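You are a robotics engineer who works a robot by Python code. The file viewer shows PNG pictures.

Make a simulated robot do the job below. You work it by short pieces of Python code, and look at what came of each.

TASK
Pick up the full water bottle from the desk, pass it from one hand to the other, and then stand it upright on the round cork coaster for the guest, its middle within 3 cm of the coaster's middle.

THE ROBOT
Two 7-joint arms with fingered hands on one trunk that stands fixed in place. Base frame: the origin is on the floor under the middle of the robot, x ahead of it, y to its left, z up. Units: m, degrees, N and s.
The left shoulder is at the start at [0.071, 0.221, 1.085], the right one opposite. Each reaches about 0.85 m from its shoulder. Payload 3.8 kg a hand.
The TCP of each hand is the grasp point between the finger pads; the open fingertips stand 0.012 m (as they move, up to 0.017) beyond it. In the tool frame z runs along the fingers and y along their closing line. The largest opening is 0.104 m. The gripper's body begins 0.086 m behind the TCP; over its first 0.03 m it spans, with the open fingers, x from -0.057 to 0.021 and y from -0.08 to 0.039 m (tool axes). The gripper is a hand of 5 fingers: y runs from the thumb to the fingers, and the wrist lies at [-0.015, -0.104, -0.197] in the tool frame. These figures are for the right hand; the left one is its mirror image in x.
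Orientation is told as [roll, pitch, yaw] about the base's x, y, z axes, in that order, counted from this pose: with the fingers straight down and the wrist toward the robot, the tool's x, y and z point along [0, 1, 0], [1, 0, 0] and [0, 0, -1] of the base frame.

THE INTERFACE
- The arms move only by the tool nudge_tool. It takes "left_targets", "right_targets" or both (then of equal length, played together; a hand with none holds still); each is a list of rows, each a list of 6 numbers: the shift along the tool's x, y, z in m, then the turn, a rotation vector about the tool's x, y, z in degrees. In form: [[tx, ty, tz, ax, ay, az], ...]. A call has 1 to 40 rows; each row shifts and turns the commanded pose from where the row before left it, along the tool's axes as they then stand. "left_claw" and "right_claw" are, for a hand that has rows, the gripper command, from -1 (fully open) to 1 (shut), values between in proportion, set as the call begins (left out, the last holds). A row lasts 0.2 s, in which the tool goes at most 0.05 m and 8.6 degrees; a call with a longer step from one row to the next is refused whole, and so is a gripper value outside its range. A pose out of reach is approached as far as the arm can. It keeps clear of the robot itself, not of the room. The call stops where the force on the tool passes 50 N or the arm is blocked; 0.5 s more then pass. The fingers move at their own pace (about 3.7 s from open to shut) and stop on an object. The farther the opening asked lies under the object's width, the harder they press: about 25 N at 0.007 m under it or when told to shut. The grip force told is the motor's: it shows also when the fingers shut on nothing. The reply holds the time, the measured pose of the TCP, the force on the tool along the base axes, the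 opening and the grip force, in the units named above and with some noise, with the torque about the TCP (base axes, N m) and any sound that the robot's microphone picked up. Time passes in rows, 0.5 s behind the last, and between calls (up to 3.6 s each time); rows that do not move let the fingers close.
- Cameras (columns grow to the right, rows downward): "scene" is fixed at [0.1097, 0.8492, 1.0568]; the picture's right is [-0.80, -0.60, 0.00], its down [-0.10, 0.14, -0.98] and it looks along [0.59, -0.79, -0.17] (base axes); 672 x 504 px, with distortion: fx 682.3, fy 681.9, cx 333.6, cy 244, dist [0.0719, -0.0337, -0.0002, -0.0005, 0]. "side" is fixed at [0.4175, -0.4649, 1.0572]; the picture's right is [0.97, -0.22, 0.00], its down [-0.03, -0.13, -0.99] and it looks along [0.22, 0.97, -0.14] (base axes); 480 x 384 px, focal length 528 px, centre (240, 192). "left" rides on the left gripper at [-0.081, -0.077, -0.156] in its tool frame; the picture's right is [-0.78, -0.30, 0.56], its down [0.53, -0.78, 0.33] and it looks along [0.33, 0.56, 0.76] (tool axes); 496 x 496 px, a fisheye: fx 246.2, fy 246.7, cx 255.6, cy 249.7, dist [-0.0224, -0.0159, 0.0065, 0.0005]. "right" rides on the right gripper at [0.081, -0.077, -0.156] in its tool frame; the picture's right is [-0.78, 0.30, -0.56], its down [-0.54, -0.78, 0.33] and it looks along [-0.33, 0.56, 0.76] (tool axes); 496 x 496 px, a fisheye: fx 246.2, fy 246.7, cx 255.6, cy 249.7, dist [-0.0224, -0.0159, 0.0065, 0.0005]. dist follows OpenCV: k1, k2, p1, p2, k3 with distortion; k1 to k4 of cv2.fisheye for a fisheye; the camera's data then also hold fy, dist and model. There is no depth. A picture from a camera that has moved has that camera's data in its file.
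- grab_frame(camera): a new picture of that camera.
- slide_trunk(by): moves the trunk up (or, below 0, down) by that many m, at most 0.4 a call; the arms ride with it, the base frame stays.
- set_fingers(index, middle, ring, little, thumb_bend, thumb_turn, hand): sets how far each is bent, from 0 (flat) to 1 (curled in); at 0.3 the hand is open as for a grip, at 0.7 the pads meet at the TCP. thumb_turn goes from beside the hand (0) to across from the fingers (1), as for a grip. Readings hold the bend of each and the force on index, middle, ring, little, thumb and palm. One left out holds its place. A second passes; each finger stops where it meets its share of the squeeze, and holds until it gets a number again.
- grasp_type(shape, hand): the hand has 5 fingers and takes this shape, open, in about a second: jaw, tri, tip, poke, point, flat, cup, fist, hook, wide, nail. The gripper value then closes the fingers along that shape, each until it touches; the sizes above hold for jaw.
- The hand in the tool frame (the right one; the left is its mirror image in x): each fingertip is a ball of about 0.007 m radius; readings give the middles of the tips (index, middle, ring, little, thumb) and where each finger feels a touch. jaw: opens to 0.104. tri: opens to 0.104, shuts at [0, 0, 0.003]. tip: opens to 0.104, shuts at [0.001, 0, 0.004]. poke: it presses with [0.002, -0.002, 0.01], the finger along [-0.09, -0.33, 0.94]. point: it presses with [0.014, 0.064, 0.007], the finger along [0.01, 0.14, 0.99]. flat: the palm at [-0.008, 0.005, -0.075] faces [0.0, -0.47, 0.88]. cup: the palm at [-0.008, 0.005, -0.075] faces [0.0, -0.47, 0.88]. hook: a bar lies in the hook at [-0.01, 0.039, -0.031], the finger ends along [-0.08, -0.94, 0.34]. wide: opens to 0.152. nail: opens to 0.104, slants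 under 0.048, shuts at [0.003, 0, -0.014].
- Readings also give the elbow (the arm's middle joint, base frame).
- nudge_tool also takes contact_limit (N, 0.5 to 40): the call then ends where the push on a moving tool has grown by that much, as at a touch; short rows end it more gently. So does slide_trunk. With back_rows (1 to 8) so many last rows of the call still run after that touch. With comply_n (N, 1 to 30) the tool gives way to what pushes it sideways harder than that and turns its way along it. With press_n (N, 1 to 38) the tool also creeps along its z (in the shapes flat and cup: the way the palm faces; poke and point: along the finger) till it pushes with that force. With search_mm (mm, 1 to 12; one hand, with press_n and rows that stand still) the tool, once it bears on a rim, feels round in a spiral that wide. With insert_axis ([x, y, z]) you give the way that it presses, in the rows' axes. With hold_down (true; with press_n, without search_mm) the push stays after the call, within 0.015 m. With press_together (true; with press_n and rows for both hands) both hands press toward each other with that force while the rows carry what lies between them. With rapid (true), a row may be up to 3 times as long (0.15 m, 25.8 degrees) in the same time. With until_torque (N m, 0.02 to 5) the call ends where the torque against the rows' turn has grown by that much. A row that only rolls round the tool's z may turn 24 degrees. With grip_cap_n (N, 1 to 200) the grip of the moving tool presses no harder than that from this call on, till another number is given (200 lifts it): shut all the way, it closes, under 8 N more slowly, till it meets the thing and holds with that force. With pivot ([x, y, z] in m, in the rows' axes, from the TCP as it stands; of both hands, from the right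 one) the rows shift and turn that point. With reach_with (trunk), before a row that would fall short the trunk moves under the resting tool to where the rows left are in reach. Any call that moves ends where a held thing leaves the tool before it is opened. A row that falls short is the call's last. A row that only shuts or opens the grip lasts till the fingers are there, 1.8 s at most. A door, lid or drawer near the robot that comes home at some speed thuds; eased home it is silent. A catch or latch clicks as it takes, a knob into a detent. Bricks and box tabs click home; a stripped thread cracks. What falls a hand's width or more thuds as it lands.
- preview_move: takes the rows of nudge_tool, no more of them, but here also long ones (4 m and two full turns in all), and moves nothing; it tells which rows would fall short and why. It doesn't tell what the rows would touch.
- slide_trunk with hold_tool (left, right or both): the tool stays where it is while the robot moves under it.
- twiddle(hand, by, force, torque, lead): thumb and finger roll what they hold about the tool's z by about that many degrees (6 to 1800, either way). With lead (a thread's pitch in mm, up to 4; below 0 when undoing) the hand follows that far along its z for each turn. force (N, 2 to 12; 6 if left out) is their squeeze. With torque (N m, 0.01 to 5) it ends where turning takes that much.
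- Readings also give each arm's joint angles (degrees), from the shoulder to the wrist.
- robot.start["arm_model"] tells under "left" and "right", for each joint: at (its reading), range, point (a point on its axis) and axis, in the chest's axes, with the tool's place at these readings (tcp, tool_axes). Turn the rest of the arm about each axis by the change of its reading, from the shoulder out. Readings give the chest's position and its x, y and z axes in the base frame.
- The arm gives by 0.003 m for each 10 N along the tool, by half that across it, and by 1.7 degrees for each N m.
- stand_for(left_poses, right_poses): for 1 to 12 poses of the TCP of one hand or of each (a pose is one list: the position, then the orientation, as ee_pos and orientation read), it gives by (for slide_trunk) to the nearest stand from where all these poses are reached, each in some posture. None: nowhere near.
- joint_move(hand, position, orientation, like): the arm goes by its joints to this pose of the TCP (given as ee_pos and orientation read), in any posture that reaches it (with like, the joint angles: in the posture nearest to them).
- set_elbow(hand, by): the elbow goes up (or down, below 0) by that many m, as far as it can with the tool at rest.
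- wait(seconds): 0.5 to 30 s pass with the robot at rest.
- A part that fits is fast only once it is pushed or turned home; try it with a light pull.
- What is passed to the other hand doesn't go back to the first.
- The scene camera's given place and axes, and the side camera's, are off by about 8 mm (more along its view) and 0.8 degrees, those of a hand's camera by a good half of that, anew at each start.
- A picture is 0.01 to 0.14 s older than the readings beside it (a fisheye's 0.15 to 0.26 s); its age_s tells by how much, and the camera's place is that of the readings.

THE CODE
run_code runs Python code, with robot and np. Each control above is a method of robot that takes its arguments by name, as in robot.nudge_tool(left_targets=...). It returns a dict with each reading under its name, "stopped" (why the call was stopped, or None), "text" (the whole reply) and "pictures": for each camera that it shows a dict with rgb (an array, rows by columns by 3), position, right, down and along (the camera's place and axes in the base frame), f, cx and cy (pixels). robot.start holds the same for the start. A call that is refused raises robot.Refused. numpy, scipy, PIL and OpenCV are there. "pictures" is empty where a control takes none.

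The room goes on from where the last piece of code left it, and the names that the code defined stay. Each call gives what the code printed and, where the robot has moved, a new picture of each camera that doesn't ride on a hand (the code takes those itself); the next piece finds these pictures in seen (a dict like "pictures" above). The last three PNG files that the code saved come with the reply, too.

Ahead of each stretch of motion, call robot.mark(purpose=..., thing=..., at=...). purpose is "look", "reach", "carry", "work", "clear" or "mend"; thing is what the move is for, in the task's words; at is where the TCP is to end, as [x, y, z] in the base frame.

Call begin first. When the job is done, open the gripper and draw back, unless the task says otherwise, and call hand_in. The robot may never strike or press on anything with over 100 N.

Request:
begin()

```text
The code runs in /workdir/runs/start0.
t: 0.0
left_ee_pos: [0.4185, 0.4571, 1.0775]
left_orientation: [0.0, 0.1, 0.0]
left_wrist_force: [0.7, 0.2, 0.0]
left_wrist_torque: [0.02, -0.02, 0.01]
left_finger_gap: 0.1036
left_grip_force: 0.1
left_shape: jaw
left_bend: [0.3, 0.3, 0.3, 0.3, 0.3, 0.97]
left_finger forces: [0.1, 0.0, 0.0, 0.0, 0.1, 0.0]
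left_fingertips: [[-0.006, 0.058, 0.0028], [0.0112, 0.0595, 0.0042], [0.0284, 0.0599, -0.0005], [0.043, 0.0573, -0.0193], [0.0009, -0.0593, 0.0022]]
left_joint angles: [33.8, 67.4, 30.9, 111.7, 73.9, -110.4, 9.7]
left_elbow: [0.132, 0.4967, 1.0035]
right_ee_pos: [0.5097, -0.0093, 1.0566]
right_orientation: [0.0, 0.1, 0.0]
right_wrist_force: [0.2, -1.0, -0.4]
right_wrist_torque: [0.0, -0.05, 0.01]
right_finger_gap: 0.1038
right_grip_force: 0.0
right_shape: jaw
right_bend: [0.3, 0.3, 0.3, 0.3, 0.3, 0.97]
right_finger forces: [0.0, 0.0, 0.0, 0.0, 0.0, 0.0]
right_fingertips: [[0.0053, 0.0579, 0.0027], [-0.0107, 0.059, 0.0041], [-0.0282, 0.0588, 0.0004], [-0.0432, 0.0568, -0.0187], [0.0003, -0.0593, 0.0023]]
right_joint angles: [120.4, 28.4, -80.8, 105.6, -106.0, 94.3, -104.7]
right_elbow: [0.3258, -0.3341, 1.1757]
trunk travel left (down, up): [-0.17, 0.287]
chest position: [0.0327, 0.0, 1.0935]
chest axes: [[0.9769, 0.0004, -0.2137], [-0.0004, 1.0, -0.0001], [0.2137, 0.0002, 0.9769]]
at 0 s; pictures: scene, side
```

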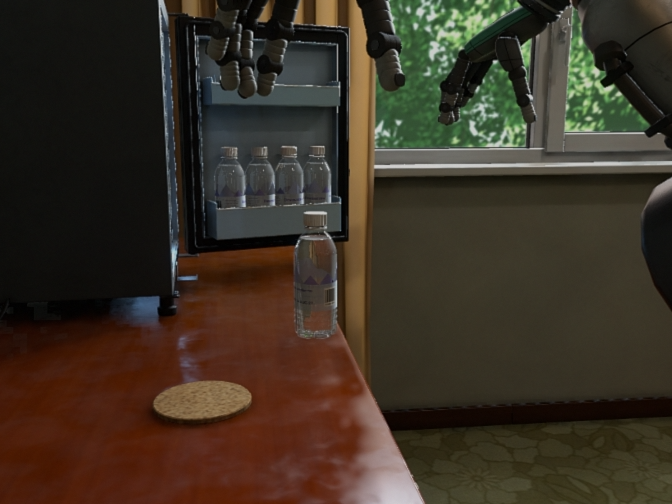

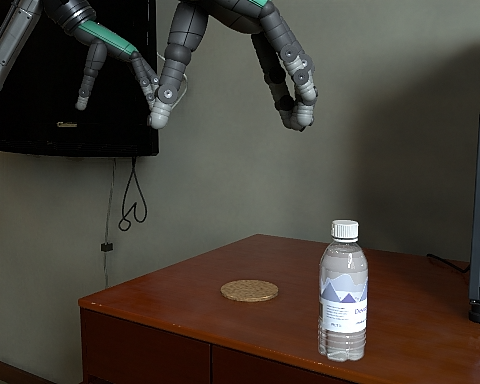

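```python
import cv2, json
from PIL import Image
print(robot.start.keys())
print(json.dumps(robot.start["arm_model"], default=lambda o: np.array(o).tolist()))
P={}
for c in ["scene","side","left","right"]:
    r=robot.grab_frame(camera=c)
    P[c]=r["pictures"][c]
    print(c,{k:v for k,v in P[c].items() if k!="rgb"})
Image.fromarray(P["scene"]["rgb"]).resize((1344,1008),Image.LANCZOS).save("scene.png")
Image.fromarray(P["side"]["rgb"]).resize((1440,1152),Image.LANCZOS).save("side.png")
Image.fromarray(np.hstack([P["left"]["rgb"],P["right"]["rgb"]])).resize((1984,992),Image.LANCZOS).save("hands.png")
```

```text
dict_keys(['stopped', 'text', 't', 'left_ee_pos', 'left_orientation', 'left_wrist_force', 'left_wrist_torque', 'left_finger_gap', 'left_grip_force', 'left_shape', 'left_bend', 'left_finger forces', 'left_fingertips', 'left_joint angles', 'left_elbow', 'right_ee_pos', 'right_orientation', 'right_wrist_force', 'right_wrist_torque', 'right_finger_gap', 'right_grip_force', 'right_shape', 'right_bend', 'right_finger forces', 'right_fingertips', 'right_joint angles', 'right_elbow', 'trunk travel left (down, up)', 'chest position', 'chest axes', 'pictures', 'arm_model'])
{"left": {"at": [33.8, 67.38, 30.94, 111.73, 73.92, -110.42, 9.73], "range": [[-66.0, 170.0], [-23.0, 147.0], [-147.0, 147.0], [2.0, 144.0], [-164.0, 164.0], [-115.0, 115.0], [-172.0, 172.0]], "point": [[0.0397, 0.152, 0.0002], [0.0397, 0.221, 0.0002], [0.0584, 0.3019, -0.0278], [0.1154, 0.4964, -0.0673], [0.1616, 0.5073, 0.0309], [0.2369, 0.472, 0.2379], [0.2786, 0.472, 0.202]], "axis": [[0.0, -1.0, -0.0001], [0.8309, 0.0, 0.5565], [-0.214, -0.9231, 0.3194], [0.8678, -0.3298, -0.3718], [-0.3374, 0.1582, -0.928], [-0.1102, -0.9856, -0.128], [-0.7584, 0.0002, 0.6518]], "slides": [false, false, false, false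, false, false, false], "tcp": [0.381, 0.457, 0.0674], "tool_axes": [[0.0, 1.0, -0.0003], [0.977, 0.0, 0.2134], [0.2134, -0.0003, -0.977]]}, "right": {"at": [120.4, 28.39, -80.83, 105.6, -106.01, 94.34, -104.74], "range": [[-66.0, 170.0], [-23.0, 147.0], [-147.0, 147.0], [2.0, 144.0], [-164.0, 164.0], [-115.0, 115.0], [-172.0, 172.0]], "point": [[0.0397, -0.1522, 0.0002], [0.0397, -0.2212, 0.0002], [0.1061, -0.2629, 0.0392], [0.2708, -0.3344, 0.1413], [0.3063, -0.2398, 0.1824], [0.3304, -0.0247, 0.2362], [0.3721, -0.0247, 0.2004]], "axis": [[0.0, -1.0, -0.0001], [0.5062, 0.0001, -0.8624], [0.7587, -0.4755, 0.4453], [-0.5651, -0.1404, 0.813], [0.1081, 0.9643, 0.2416], [-0.6303, 0.2544, -0.7335], [0.7584, -0.0001, -0.6518]], "slides": [false, false, false, false, false, false, false], "tcp": [0.4746, -0.0098, 0.0658], "tool_axes": [[0.0, 1.0, -0.0001], [0.977, 0.0, 0.2134], [0.2134, -0.0001, -0.977]]}}
scene {'position': array([0.1097, 0.8492, 1.0568]), 'right': array([-0.7981, -0.6025,  0.    ]), 'down': array([-0.1049,  0.139 , -0.9847]), 'along': array([ 0.5933, -0.7859, -0.1741]), 'f': 682.3, 'cx': 333.6, 'cy': 244.0, 'fy': 681.9, 'dist': array([ 0.0719, -0.0337, -0.0002, -0.0005,  0.    ]), 'model': 'radial', 'age_s': 0.033}
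side {'position': array([ 0.4175, -0.4649,  1.0572]), 'right': array([ 0.975 , -0.2221,  0.    ]), 'down': array([-0.03  , -0.1319, -0.9908]), 'along': array([ 0.22  ,  0.9661, -0.1352]), 'f': 527.5, 'cx': 240.0, 'cy': 192.0, 'age_s': 0.04}
left {'position': array([0.3419, 0.3764, 1.2339]), 'right': array([-0.2948, -0.7766, -0.5567]), 'down': array([-0.7777,  0.5335, -0.3324]), 'along': array([ 0.5552,  0.335 , -0.7613]), 'f': 246.2, 'cx': 255.6, 'cy': 249.7, 'fy': 246.7, 'dist': array([-0.0224, -0.0159,  0.0065,  0.0005]), 'model': 'fisheye', 'age_s': 0.191}
right {'position': array([0.4326, 0.0733, 1.2107]), 'right': array([ 0.2971, -0.7765,  0.5558]), 'down': array([-0.7768, -0.535 , -0.3322]), 'along': array([ 0.5552, -0.3331, -0.762 ]), 'f': 246.2, 'cx': 255.6, 'cy': 249.7, 'fy': 246.7, 'dist': array([-0.0224, -0.0159,  0.0065,  0.0005]), 'model': 'fisheye', 'age_s': 0.238}
at 0 s; pictures: scene.png, side.png, hands.png
```

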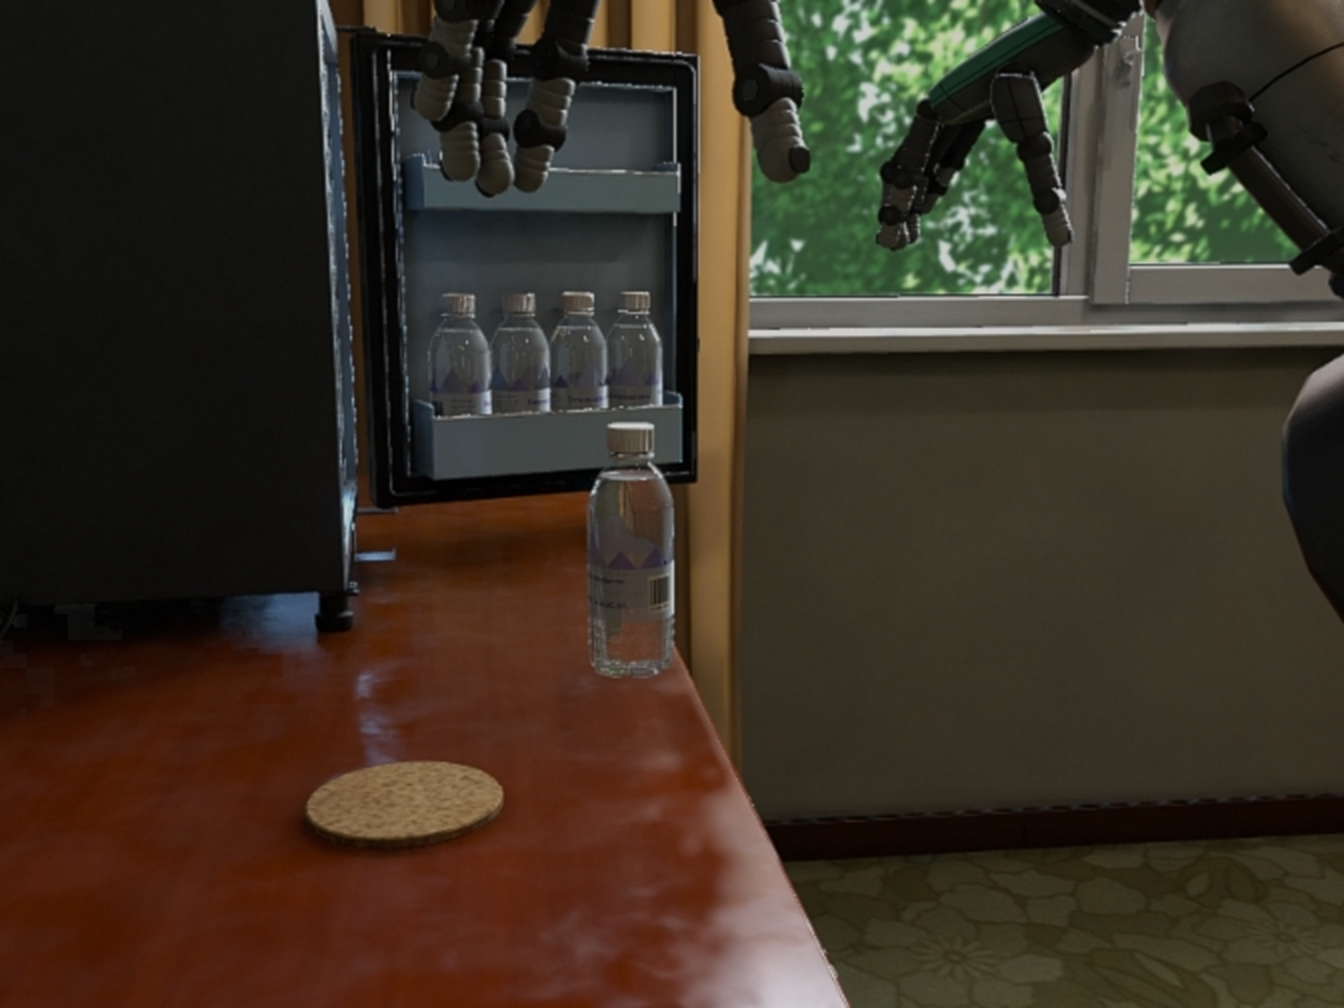

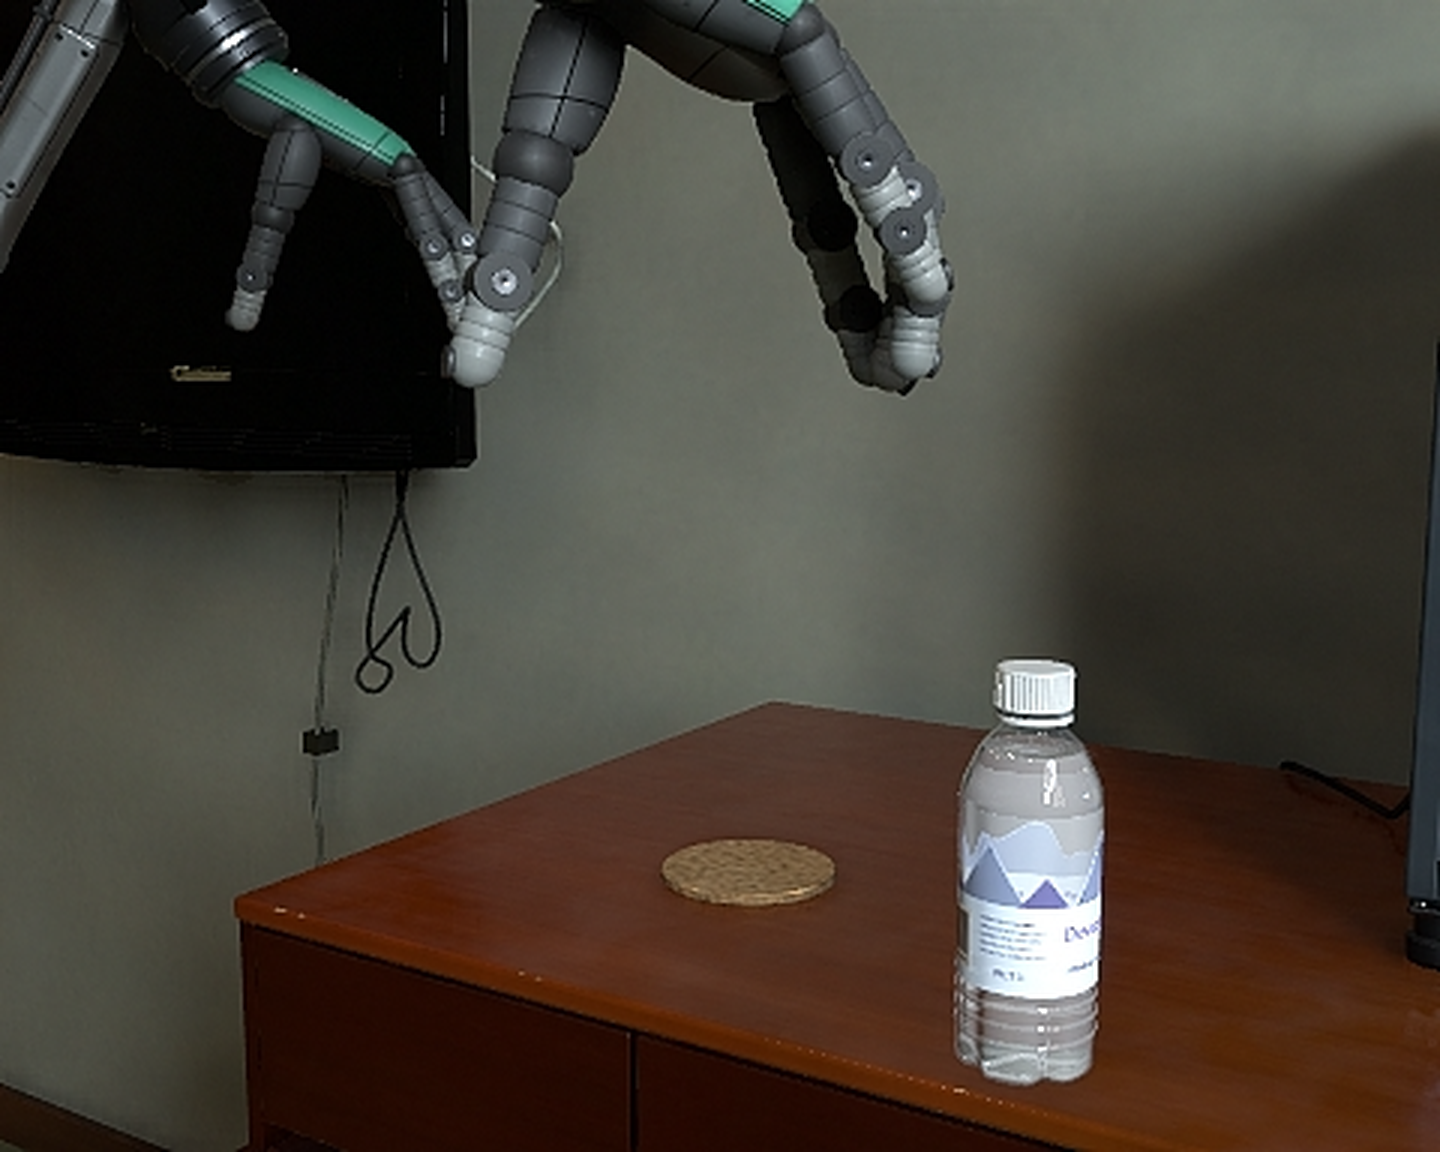

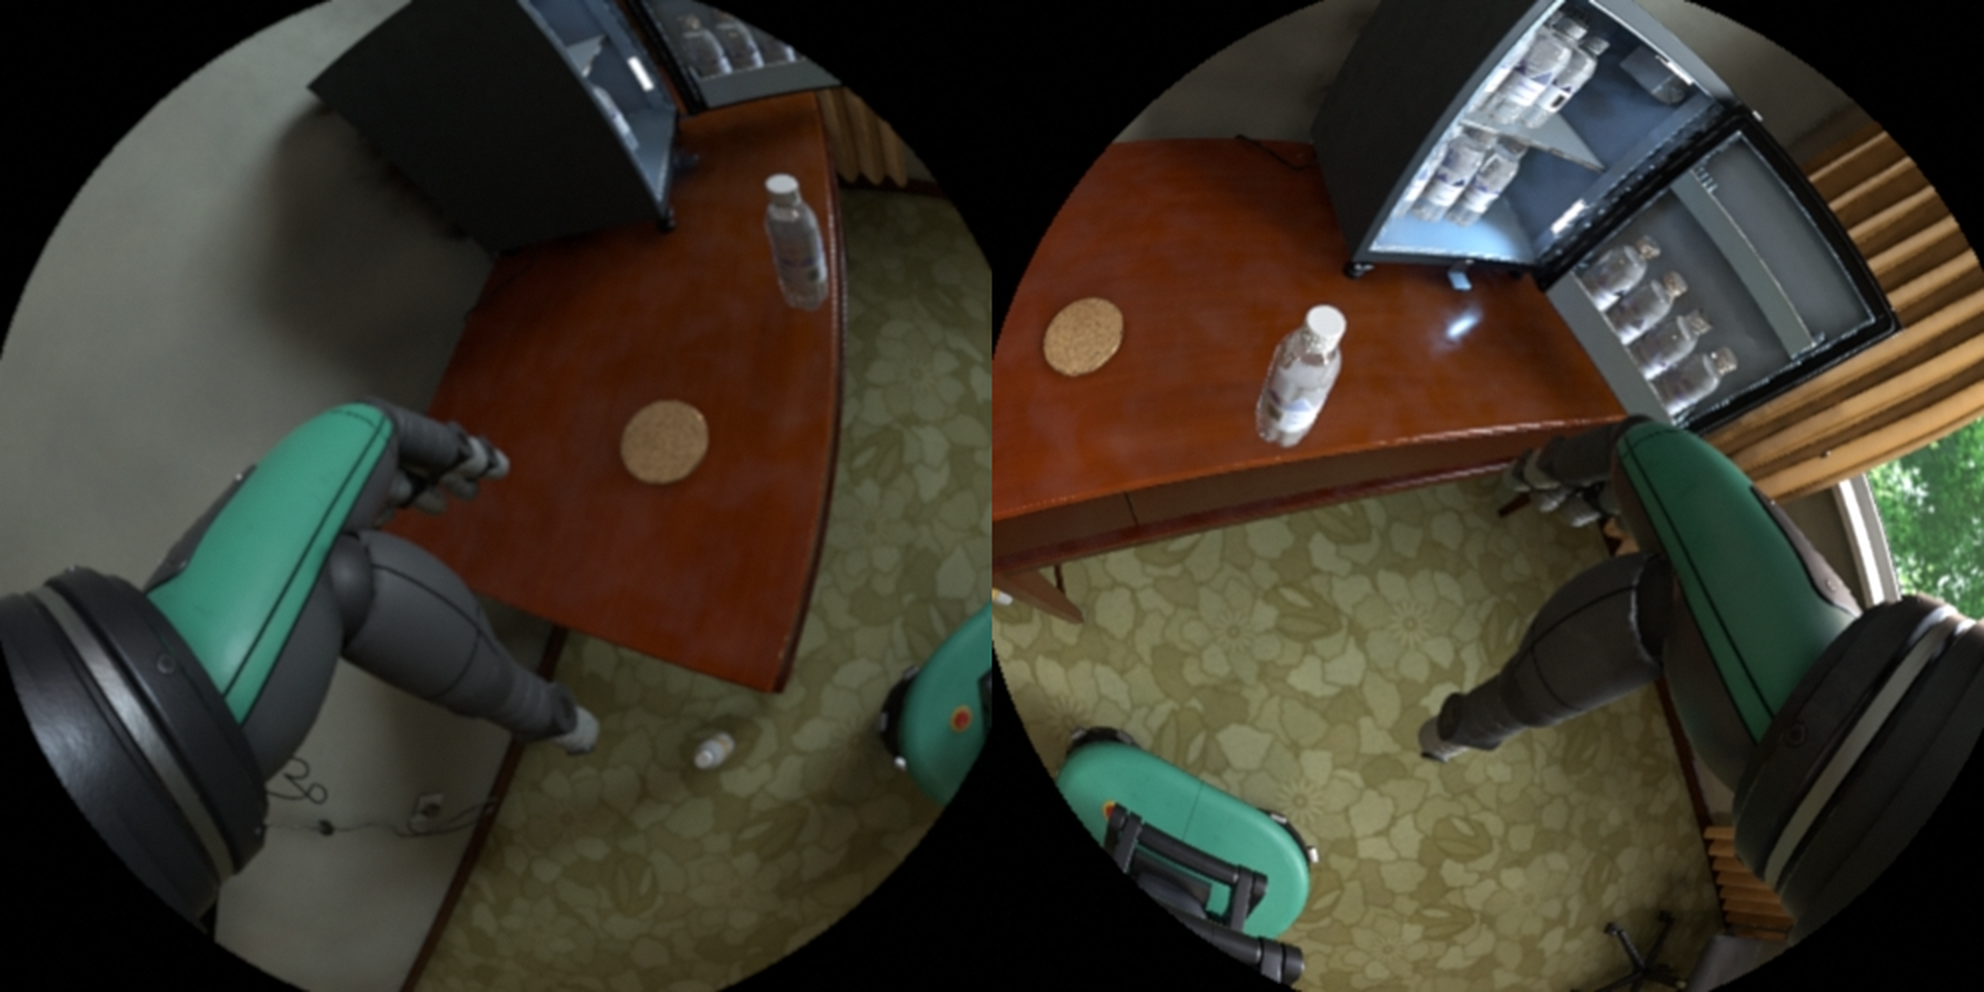

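```python
from scipy.spatial.transform import Rotation as Rot
np.set_printoptions(precision=4,suppress=True)
def KD(p):
    K=np.array([[p['f'],0,p['cx']],[0,p.get('fy',p['f']),p['cy']],[0,0,1.]])
    return K
def ray(p,u,v):
    K=KD(p); pt=np.array([[[u,v]]],float)
    if p.get('model')=='fisheye':
        x,y=(u-K[0,2])/K[0,0],(v-K[1,2])/K[1,1]
        td=np.hypot(x,y); k=p['dist']; t=td
        for i in range(30):
            t=td/(1+k[0]*t**2+k[1]*t**4+k[2]*t**6+k[3]*t**8)
        d=np.array([x/td*np.sin(t),y/td*np.sin(t),np.cos(t)])
    else:
        n=cv2.undistortPoints(pt,K,np.array(p.get('dist',np.zeros(5)),float))[0,0]
        d=np.array([n[0],n[1],1])
    R=np.array([p['right'],p['down'],p['along']]).T
    d=R@d
    return np.array(p['position']),d/np.linalg.norm(d)
def proj(p,X):
    X=np.atleast_2d(X); R=np.array([p['right'],p['down'],p['along']])
    c=(X-p['position'])@R.T; K=KD(p)
    if p.get('model')=='fisheye':
        r=np.hypot(c[:,0],c[:,1]); t=np.arctan2(r,c[:,2]); k=p['dist']
        td=t*(1+k[0]*t**2+k[1]*t**4+k[2]*t**6+k[3]*t**8)
        return np.c_[K[0,0]*td*c[:,0]/r+K[0,2],K[1,1]*td*c[:,1]/r+K[1,2]]
    return cv2.projectPoints(c,np.zeros(3),np.zeros(3),K,np.array(p.get('dist',np.zeros(5)),float))[0][:,0]
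def tri(rays):
    A=np.zeros((3,3));b=np.zeros(3)
    for o,d in rays:
        M=np.eye(3)-np.outer(d,d);A+=M;b+=M@o
    X=np.linalg.solve(A,b)
    return X,[round(float(np.linalg.norm(np.cross(X-o,d))),4) for o,d in rays]
def onz(r,z):
    o,d=r; return o+d*(z-o[2])/d[2]
def crop(p,u,v,h,s,name=None):
    im=Image.fromarray(p['rgb']).crop((u-h,v-h,u+h,v+h)).resize((2*h*s,2*h*s),Image.BICUBIC)
    if name: im.save(name)
    return im
f=lambda c,u,v,s:ray(P[c],(u+.5)/s-.5,(v+.5)/s-.5)
cap=[f('scene',631,425,2),f('side',1036,665,3),f('left',782,184,2),f('right',1326-992,321,2)]
print('cap',tri(cap),tri(cap[:2]),tri(cap[2:]))
co=[f('scene',405,800,2),f('side',748,868,3),f('left',665,441,2),f('right',1083-992,336,2)]
print('coaster',tri(co),tri(co[:2]),tri(co[2:]))
ft=[f('scene',335,625,2),f('left',668,223,2),f('right',1355-992,270,2)]
print('foot',tri(ft))
cn=[f('side',236,900,3),f('left',779,690,2)]
print('corner',tri(cn))
# fingertips for camera check
def Rof(o):
    R0=np.array([[0,1,0],[1,0,0],[0,0,-1.]]).T
    return Rot.from_euler('xyz',o,degrees=True).as_matrix()@R0
s=robot.start
for c in ['scene','side']:
    S=3 if c=='side' else 2
    im=np.array(Image.fromarray(P[c]['rgb']).resize((P[c]['rgb'].shape[1]*S,P[c]['rgb'].shape[0]*S),Image.LANCZOS))
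    for h in ['left','right']:
        T=np.array(s[h+'_fingertips'])@Rof(s[h+'_orientation']).T+s[h+'_ee_pos']
        for q in proj(P[c],T):
            cv2.circle(im,(int((q[0]+.5)*S),int((q[1]+.5)*S)),4,(255,0,0),-1)
    Image.fromarray(im).save(c+'.png')
```

```text
cap (array([0.6824, 0.133 , 0.9349]), [0.0035, 0.0046, 0.0017, 0.0063]) (array([0.6851, 0.1276, 0.9358]), [0.0019, 0.0019]) (array([0.676 , 0.1357, 0.9386]), [0.0031, 0.0031])
coaster (array([0.6269, 0.3873, 0.7695]), [0.0034, 0.0008, 0.0028, 0.0047]) (array([0.6286, 0.389 , 0.7695]), [0.0014, 0.0014]) (array([0.6222, 0.3843, 0.7752]), [0.0027, 0.0027])
foot (array([0.9234, 0.1912, 0.7738]), [0.0029, 0.0069, 0.0046])
corner (array([0.3436, 0.4041, 0.7661]), [0.0006, 0.0006])
at 0 s; pictures: scene.png, side.png
```

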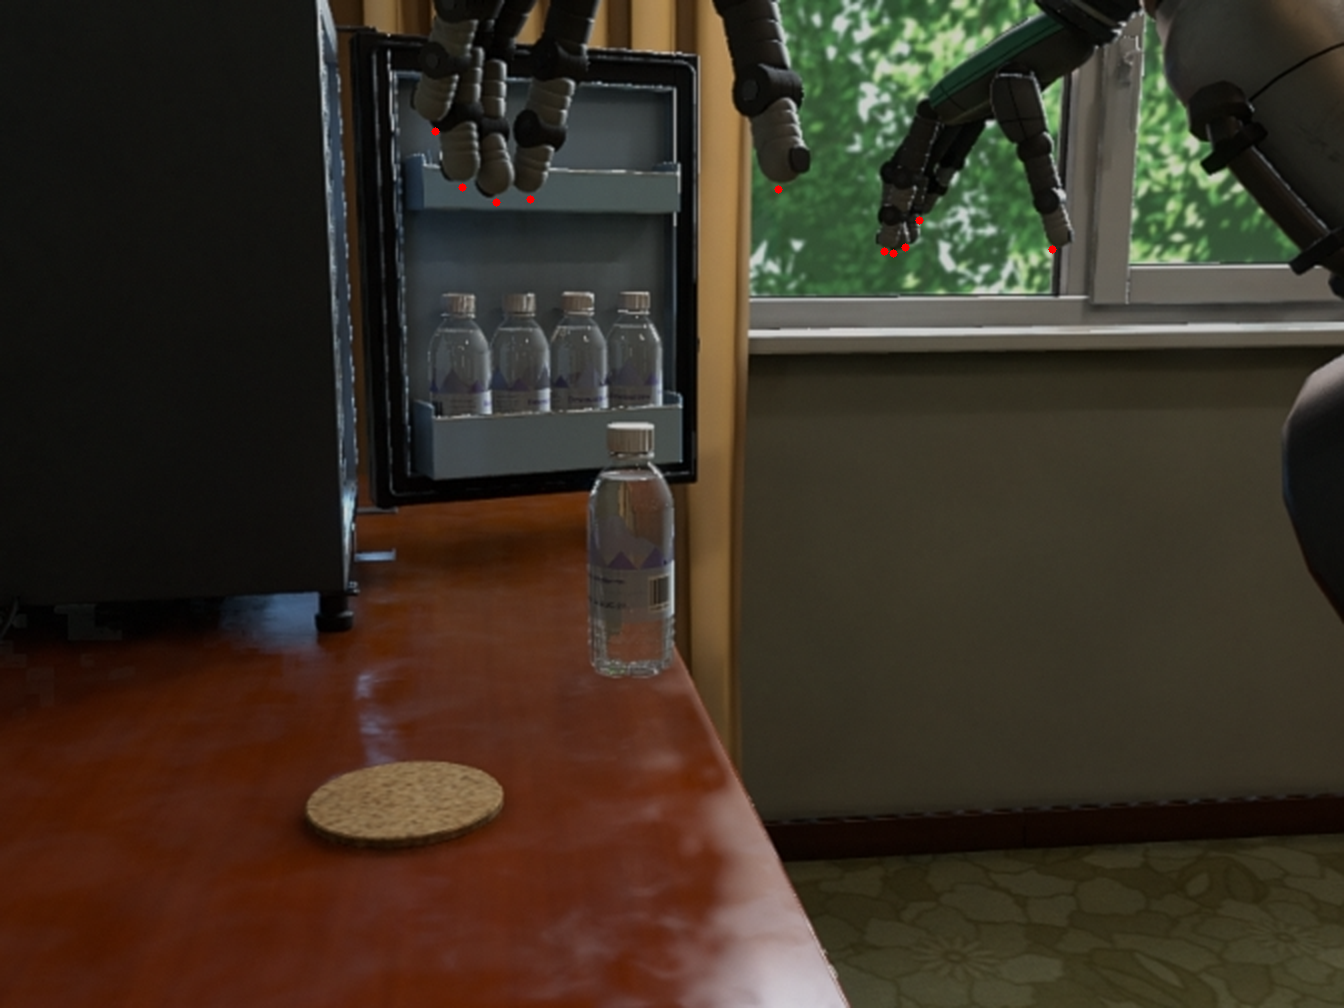

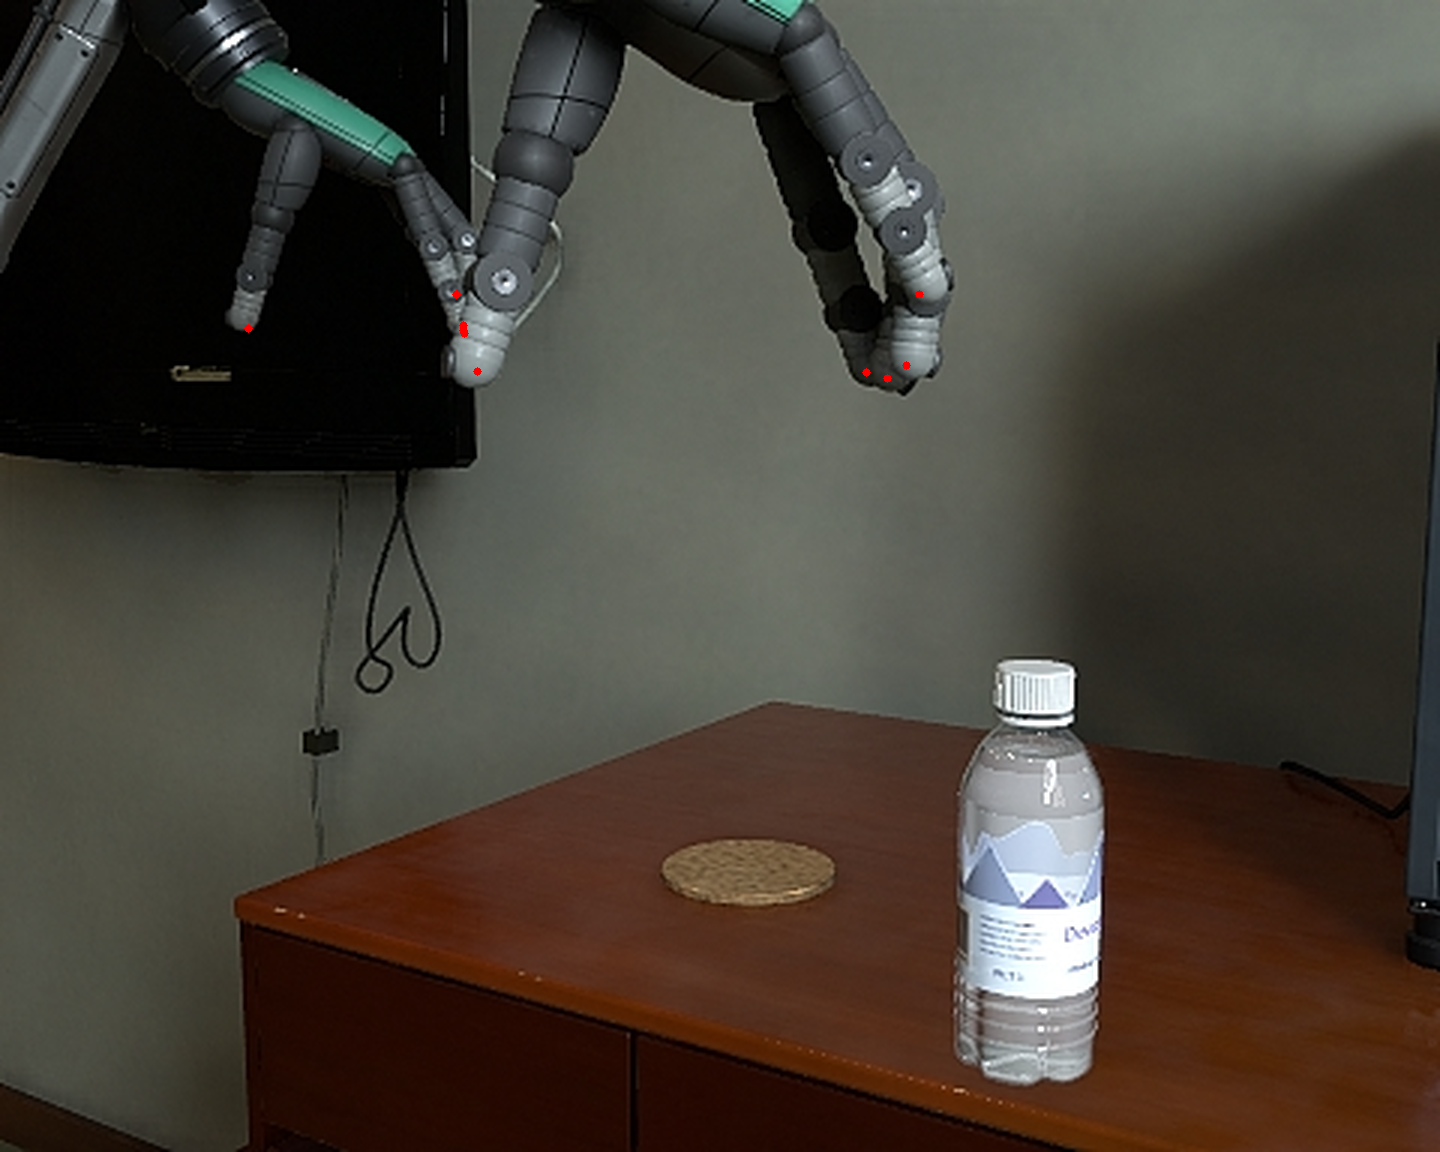

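```python
ims=[]
for c,h in [('left','left'),('right','right')]:
    T=np.array(s[h+'_fingertips'])@Rof(s[h+'_orientation']).T+s[h+'_ee_pos']
    S=4
    im=np.array(Image.fromarray(P[c]['rgb']).resize((496*S,496*S),Image.BICUBIC))
    im=(255*(im/255.)**0.6).astype(np.uint8)
    q=proj(P[c],T);print(c,q)
    for a in q: cv2.circle(im,(int((a[0]+.5)*S),int((a[1]+.5)*S)),4,(255,0,0),-1)
    ims.append(im[760:1600,600:1400])
Image.fromarray(np.hstack(ims)).save('h.png')
a=crop(P['scene'],315,275,75,7);b=crop(P['side'],343,290,75,7)
Image.fromarray(np.hstack([np.array(a),np.array(b)])).save('b.png')
```

```text
left [[245.5827 236.4723]
 [231.9673 246.0525]
 [215.3805 253.8275]
 [191.1135 257.824 ]
 [283.7323 367.7411]]
right [[270.016  236.9744]
 [282.454  246.2271]
 [298.4285 255.0751]
 [323.3888 258.7442]
 [230.2248 367.8379]]
at 0 s; pictures: h.png
```

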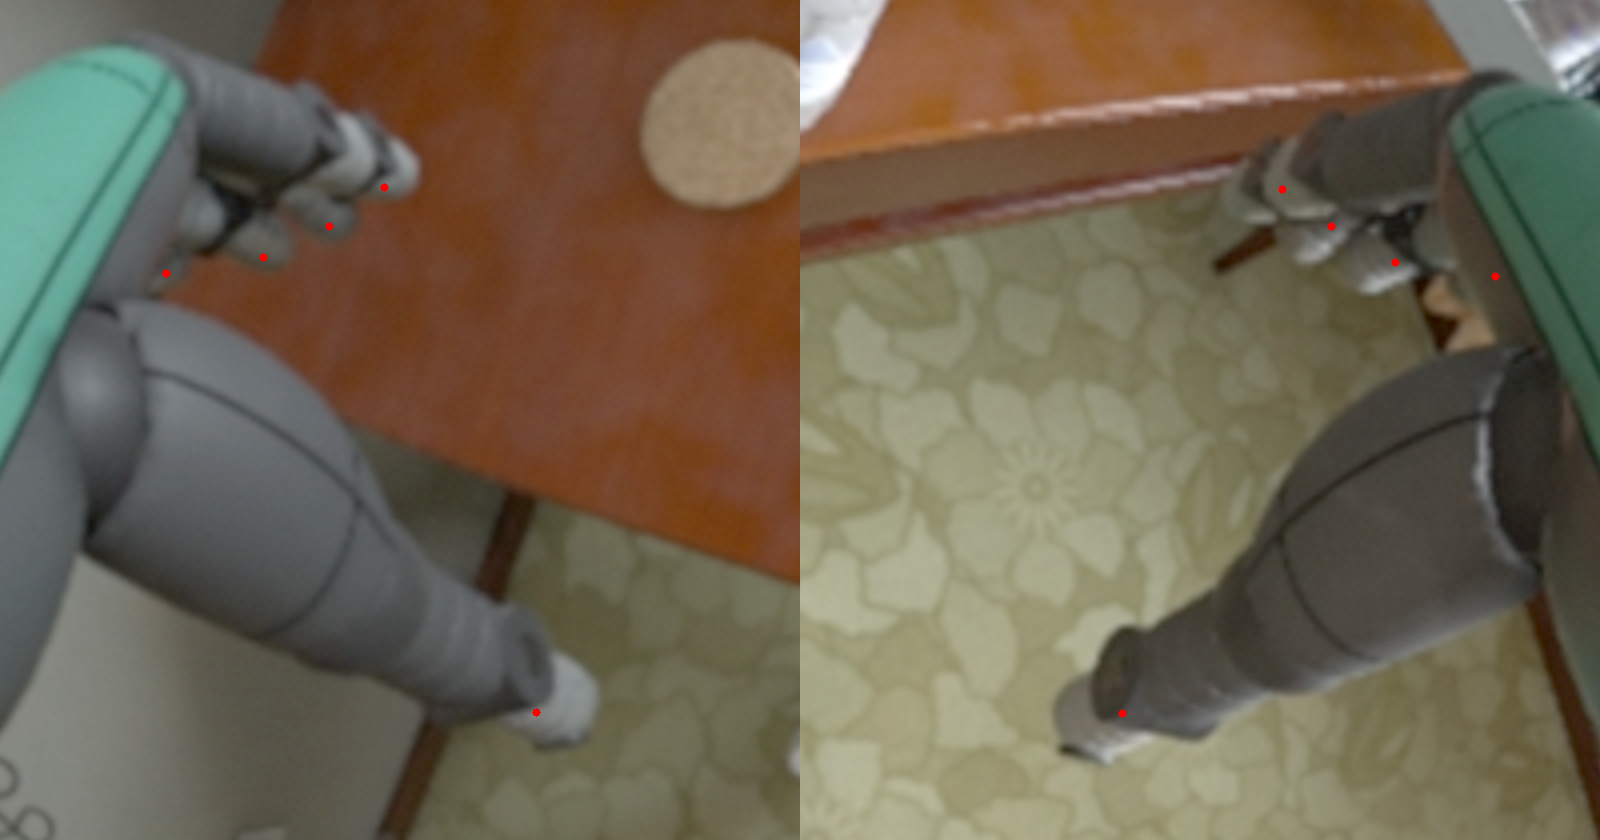

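```python
from scipy.optimize import least_squares
tips={h:np.array(s[h+'_fingertips'])@Rof(s[h+'_orientation']).T+s[h+'_ee_pos'] for h in ['left','right']}
g=lambda u,v,S:np.array([(u+.5)/S-.5,(v+.5)/S-.5])
known=[('scene',tips['left'][4],g(781,163,2)),('scene',tips['left'][0],g(530,177,2)),('scene',tips['left'][1],g(494,180,2)),('scene',tips['left'][2],g(459,166,2)),('scene',tips['left'][3],g(432,106,2)),
('scene',tips['right'][4],g(1059,237,2)),('scene',tips['right'][1],g(897,241,2)),
('side',tips['right'][4],g(477,365,3)),('side',tips['left'][4],g(243,318,3)),('side',tips['right'][2],g(913,358,3)),('side',tips['right'][3],g(926,286,3)),('side',tips['right'][0],g(869,368,3)),
('left',tips['left'][4],g(600+565,760+710,4)),('left',tips['left'][0],g(600+395,760+175,4)),('left',tips['left'][1],g(600+335,760+218,4)),('left',tips['left'][2],g(600+272,760+250,4)),
('right',tips['right'][4],g(600+1090-800,760+725,4)),('right',tips['right'][0],g(600+1238-800,760+202,4)),('right',tips['right'][1],g(600+1305-800,760+243,4)),('right',tips['right'][2],g(600+1368-800,760+274,4))]
unk={'cap':[('scene',g(631,425,2)),('side',g(1036,665,3)),('left',g(782,184,2)),('right',g(1326-992,321,2))],
'co':[('scene',g(405,800,2)),('side',g(748,868,3)),('left',g(665,441,2)),('right',g(1083-992,336,2))],
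'foot':[('scene',g(335,620,2)),('left',g(668,223,2)),('right',g(1355-992,270,2))],
'corner':[('side',g(236,900,3)),('left',g(779,690,2))]}
names=list(unk); cams=['scene','side','left','right']
def adj(p,d):
    q=dict(p); R=Rot.from_rotvec(d[3:]).as_matrix()
    q['position']=p['position']+d[:3]
    for k in ['right','down','along']: q[k]=R@p[k]
    return q
def res(x):
    C={c:adj(P[c],x[6*i:6*i+6]) for i,c in enumerate(cams)};r=[]
    for i,c in enumerate(cams):
        k=1 if i<2 else .55
        r+=list(x[6*i:6*i+3]/(.006*k))+list(x[6*i+3:6*i+6]/np.radians(.6*k))
    for c,X,uv in known:
        dist=np.linalg.norm(X-C[c]['position']); sig=.002/dist*C[c]['f']
        r+=list((proj(C[c],X)[0]-uv)/sig)
    for j,n in enumerate(names):
        for c,uv in unk[n]: r+=list((proj(C[c],x[24+3*j:27+3*j])[0]-uv)/(.6 if n in('cap','co') else 1.5))
    return np.array(r)
x0=np.r_[np.zeros(24),np.concatenate([tri([ray(P[c],*uv) for c,uv in unk[n]])[0] for n in names])]
sol=least_squares(res,x0);print(sol.cost)
cov=np.sqrt(np.diag(np.linalg.inv(sol.jac.T@sol.jac)))
D={c:sol.x[6*i:6*i+6] for i,c in enumerate(cams)}
for c in cams: print(c,D[c][:3],np.degrees(D[c][3:]))
for j,n in enumerate(names): print(n,sol.x[24+3*j:27+3*j],cov[24+3*j:27+3*j])
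C={c:adj(P[c],D[c]) for c in cams}
capX=sol.x[24:27];coX=sol.x[27:30]
# bottle profile
def prof(c,ul,ur,v,S):
    out=[]
    for u in (ul,ur):
        o,d=ray(C[c],*g(u,v,S)); t=((capX-o)[:2]@d[:2])/(d[:2]@d[:2]); out.append(o+t*d)
    return (out[0]+out[1])/2,np.linalg.norm(out[0]-out[1])
for a in [(996,1076,685),(1000,1072,725),(975,1093,755),(960,1105,800),(958,1105,860),(956,1102,950),(954,1098,1020),(956,1093,1062)]: print('side',prof('side',*a,3))
for a in [(608,655,440),(588,674,510),(587,675,570),(588,675,640),(592,671,668)]: print('scene',prof('scene',*a,2))
z=coX[2]
print('coaster',[onz(ray(C['scene'],*g(u,v,2)),z) for u,v in [(305,808),(504,795)]])
for c,u,v,S in [('side',236,900,3),('side',1150,1150,3),('side',772,702,3),('right',1630-992,415,2),('right',1535-992,280,2),('scene',846,1005,2),('scene',680,655,2)]:
    print(c,onz(ray(C[c],*g(u,v,S)),z-.005))
print('door corner low',tri([ray(C['scene'],*g(696,483,2)),ray(C['left'],*g(840,86,2))]))
print('door corner top',tri([ray(C['scene'],*g(697,55,2)),ray(C['right'],*g(1900-992,325,2))]))
```

```text
9.847356096916654
scene [-0.0002 -0.0049 -0.0079] [ 0.0363 -0.085   0.3724]
side [-0.0023  0.0036  0.0005] [-0.3418 -0.1337 -0.2609]
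left [ 0.0004  0.0033 -0.0006] [ 0.1651  0.1048 -0.1374]
right [ 0.004  -0.0035  0.0039] [-0.1013 -0.076  -0.0915]
cap [0.6865 0.1324 0.9309] [0.0013 0.0014 0.0013]
co [0.6307 0.3894 0.7642] [0.0016 0.0016 0.0019]
foot [0.9339 0.1891 0.767 ] [0.0052 0.0035 0.0038]
corner [0.3449 0.4094 0.7601] [0.0023 0.0032 0.0035]
side (array([0.6867, 0.1318, 0.9226]), np.float64(0.0323277202046624))
side (array([0.6873, 0.1317, 0.9057]), np.float64(0.029202393150431175))
side (array([0.6865, 0.1314, 0.8931]), np.float64(0.04797302411149782))
side (array([0.6862, 0.131 , 0.874 ]), np.float64(0.059173750944017514))
side (array([0.6866, 0.1308, 0.8482]), np.float64(0.0603353050518451))
side (array([0.6867, 0.1307, 0.8089]), np.float64(0.060475813880498094))
side (array([0.6865, 0.1309, 0.7779]), np.float64(0.06009915553571117))
side (array([0.6865, 0.131 , 0.759 ]), np.float64(0.05744664205927218))
scene (array([0.6857, 0.132 , 0.9207]), np.float64(0.03180729790741016))
scene (array([0.6857, 0.1329, 0.8726]), np.float64(0.05868703935449189))
scene (array([0.6859, 0.1331, 0.8305]), np.float64(0.060505074875205296))
scene (array([0.6859, 0.1331, 0.7807]), np.float64(0.06033475791295369))
scene (array([0.6861, 0.133 , 0.7605]), np.float64(0.05498135105719019))
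coaster [array([0.6644, 0.4268, 0.7642]), array([0.5939, 0.354 , 0.7642])]
side [0.346  0.4124 0.7592]
side [0.7021 0.0502 0.7592]
side [0.7621 0.8313 0.7592]
right [ 1.0725 -0.2975  0.7592]
right [ 1.2059 -0.0366  0.7592]
scene [0.3532 0.413  0.7592]
scene [0.6802 0.0846 0.7592]
door corner low (array([ 0.9575, -0.291 ,  0.8106]), [0.0142, 0.0142])
door corner top (array([ 0.9626, -0.3206,  1.238 ]), [0.0013, 0.0013])
at 0 s; pictures: none, as the robot has not moved
```

View /workdir/runs/start0/b.png

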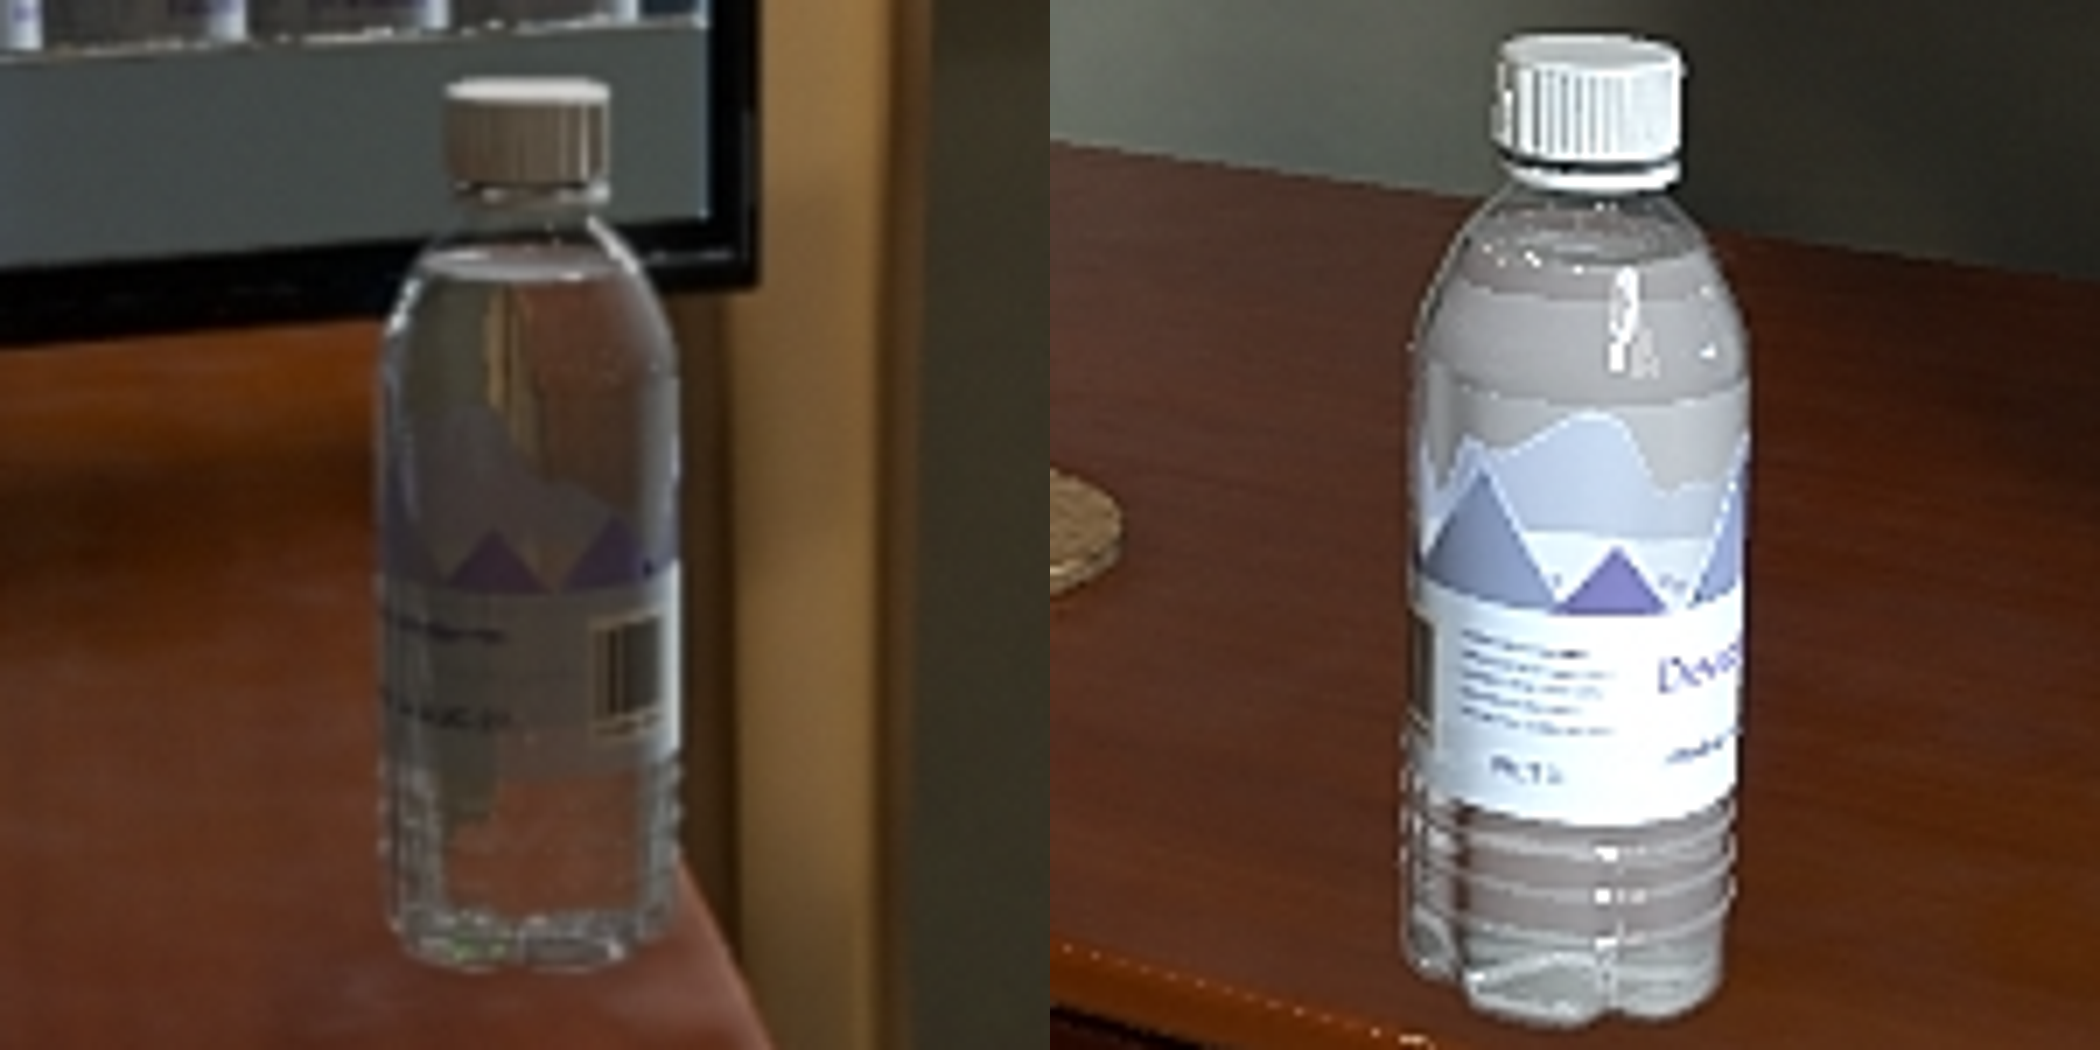

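```python
from scipy.spatial.transform import Slerp
from math import comb
B=np.array([0.6863,0.1320]); DESK=0.758
def ori(R):
    R0=np.array([[0,1,0],[1,0,0],[0,0,-1.]]).T
    return Rot.from_matrix(R@R0.T).as_euler('xyz',degrees=True)
def Rside(psi):
    z=np.array([np.cos(np.radians(psi)),np.sin(np.radians(psi)),0]);x=np.array([0,0,1.]);return np.array([x,np.cross(z,x),z]).T
def ease(t): return t*t*(3-2*t)
def bez(cp,t):
    n=len(cp)-1; return sum(comb(n,i)*t**i*(1-t)**(n-i)*np.array(c,float) for i,c in enumerate(cp))
def path(cp,Ra,Rb,n,rend=1.0):
    sl=Slerp([0,1],Rot.from_matrix([Ra,Rb]))
    return [(bez(cp,ease(i/n)),sl(ease(min(1,i/n/rend))).as_matrix()) for i in range(1,n+1)]
def rows(start,poses):
    p,R=start;out=[]
    for q,Q in poses:
        out.append([float(v) for v in np.r_[R.T@(q-p),Rot.from_matrix(R.T@Q).as_rotvec(degrees=True)]]);p,R=q,Q
    return out
def chk(r):
    r=np.array(r);return np.linalg.norm(r[:,:3],axis=1).max(),np.linalg.norm(r[:,3:],axis=1).max()
cmd={h:(np.array(s[h+'_ee_pos']),Rof([0,0,0])) for h in ['left','right']}
for psi in [45,60,75]:
    Rg=Rside(psi);zd=Rg[:,2]
    G=np.r_[B,0.842]+0.014*zd; pre=G-0.075*zd
    p0=cmd['right'][0]
    pa=path([p0,p0+[0.03,-0.02,-0.10],pre-0.08*zd,pre],cmd['right'][1],Rg,20,0.9)
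    pb=path([pre,G],Rg,Rg,6)
    H=np.array([0.63,0.25,0.91])+0.014*zd
    pc=path([G,G+[0,0,0.07],H],Rg,Rg,10)
    rr=rows(cmd['right'],pa+pb+pc);print(psi,ori(Rg),chk(rr))
    r=robot.preview_move(right_targets=rr);print(r['text'],[k for k in r])
L0=cmd['left'][0];RL=cmd['left'][1]
pl=path([L0,[0.63,0.25,1.08],[0.63,0.25,0.99]],RL,RL,14)+path([[0.63,0.25,0.99],[0.631,0.389,1.0],[0.631,0.389,0.93]],RL,RL,10)
print(robot.preview_move(left_targets=rows(cmd['left'],pl))['text'])
```

```text
45 [ 90.   0. -45.] (np.float64(0.025952151947771958), np.float64(8.168002765635194))
right hand would fall short: row 10, 11, 12, 13, 14, 15, 16 (row 10: joint 5 at its end (1 is at the shoulder); short by 0.006 m and 2.0 degrees; another posture of the arm reaches the last pose; with reach_with the robot looks for a place from which the rows are in reach)
right fingertips at the last pose, as now bent (base frame): [[0.683, 0.221, 0.915], [0.685, 0.221, 0.898], [0.682, 0.218, 0.881], [0.667, 0.206, 0.866], [0.6, 0.303, 0.909]] ['stopped', 'text', 'right hand would fall short', 'right fingertips at the last pose, as now bent (base frame)', 'pictures']
60 [ 90.   0. -30.] (np.float64(0.025952151947771982), np.float64(7.787899075217591))
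right hand would fall short: row 11, 12, 13, 14, 15, 16, 17, 18, 21, 22, 23, 24, 25, 31, 32, 33, 34, 35, 36 (row 11: joint 5 at its end (1 is at the shoulder); short by 0.016 m and 5.0 degrees; another posture of the arm reaches the last pose; with reach_with the robot looks for a place from which the rows are in reach)
right fingertips at the last pose, as now bent (base frame): [[0.689, 0.235, 0.916], [0.691, 0.236, 0.899], [0.689, 0.232, 0.882], [0.677, 0.217, 0.867], [0.587, 0.293, 0.91]] ['stopped', 'text', 'right hand would fall short', 'right fingertips at the last pose, as now bent (base frame)', 'pictures']
75 [ 90.   0. -15.] (np.float64(0.025952151947771937), np.float64(7.550151062135599))
right hand would fall short: row 34, 35, 36 (row 34: the arm would meet the robot's body; short by 0.006 m and 0.0 degrees; another posture of the arm reaches the last pose; with reach_with the robot looks for a place from which the rows are in reach)
right fingertips at the last pose, as now bent (base frame): [[0.69, 0.251, 0.915], [0.692, 0.252, 0.898], [0.69, 0.248, 0.881], [0.684, 0.23, 0.866], [0.577, 0.281, 0.909]] ['stopped', 'text', 'right hand would fall short', 'right fingertips at the last pose, as now bent (base frame)', 'pictures']
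every row is in reach
left fingertips at the last pose, as now bent (base frame): [[0.689, 0.383, 0.927], [0.69, 0.4, 0.926], [0.691, 0.417, 0.93], [0.688, 0.432, 0.949], [0.572, 0.389, 0.928]]
at 0 s; pictures: scene, side
```

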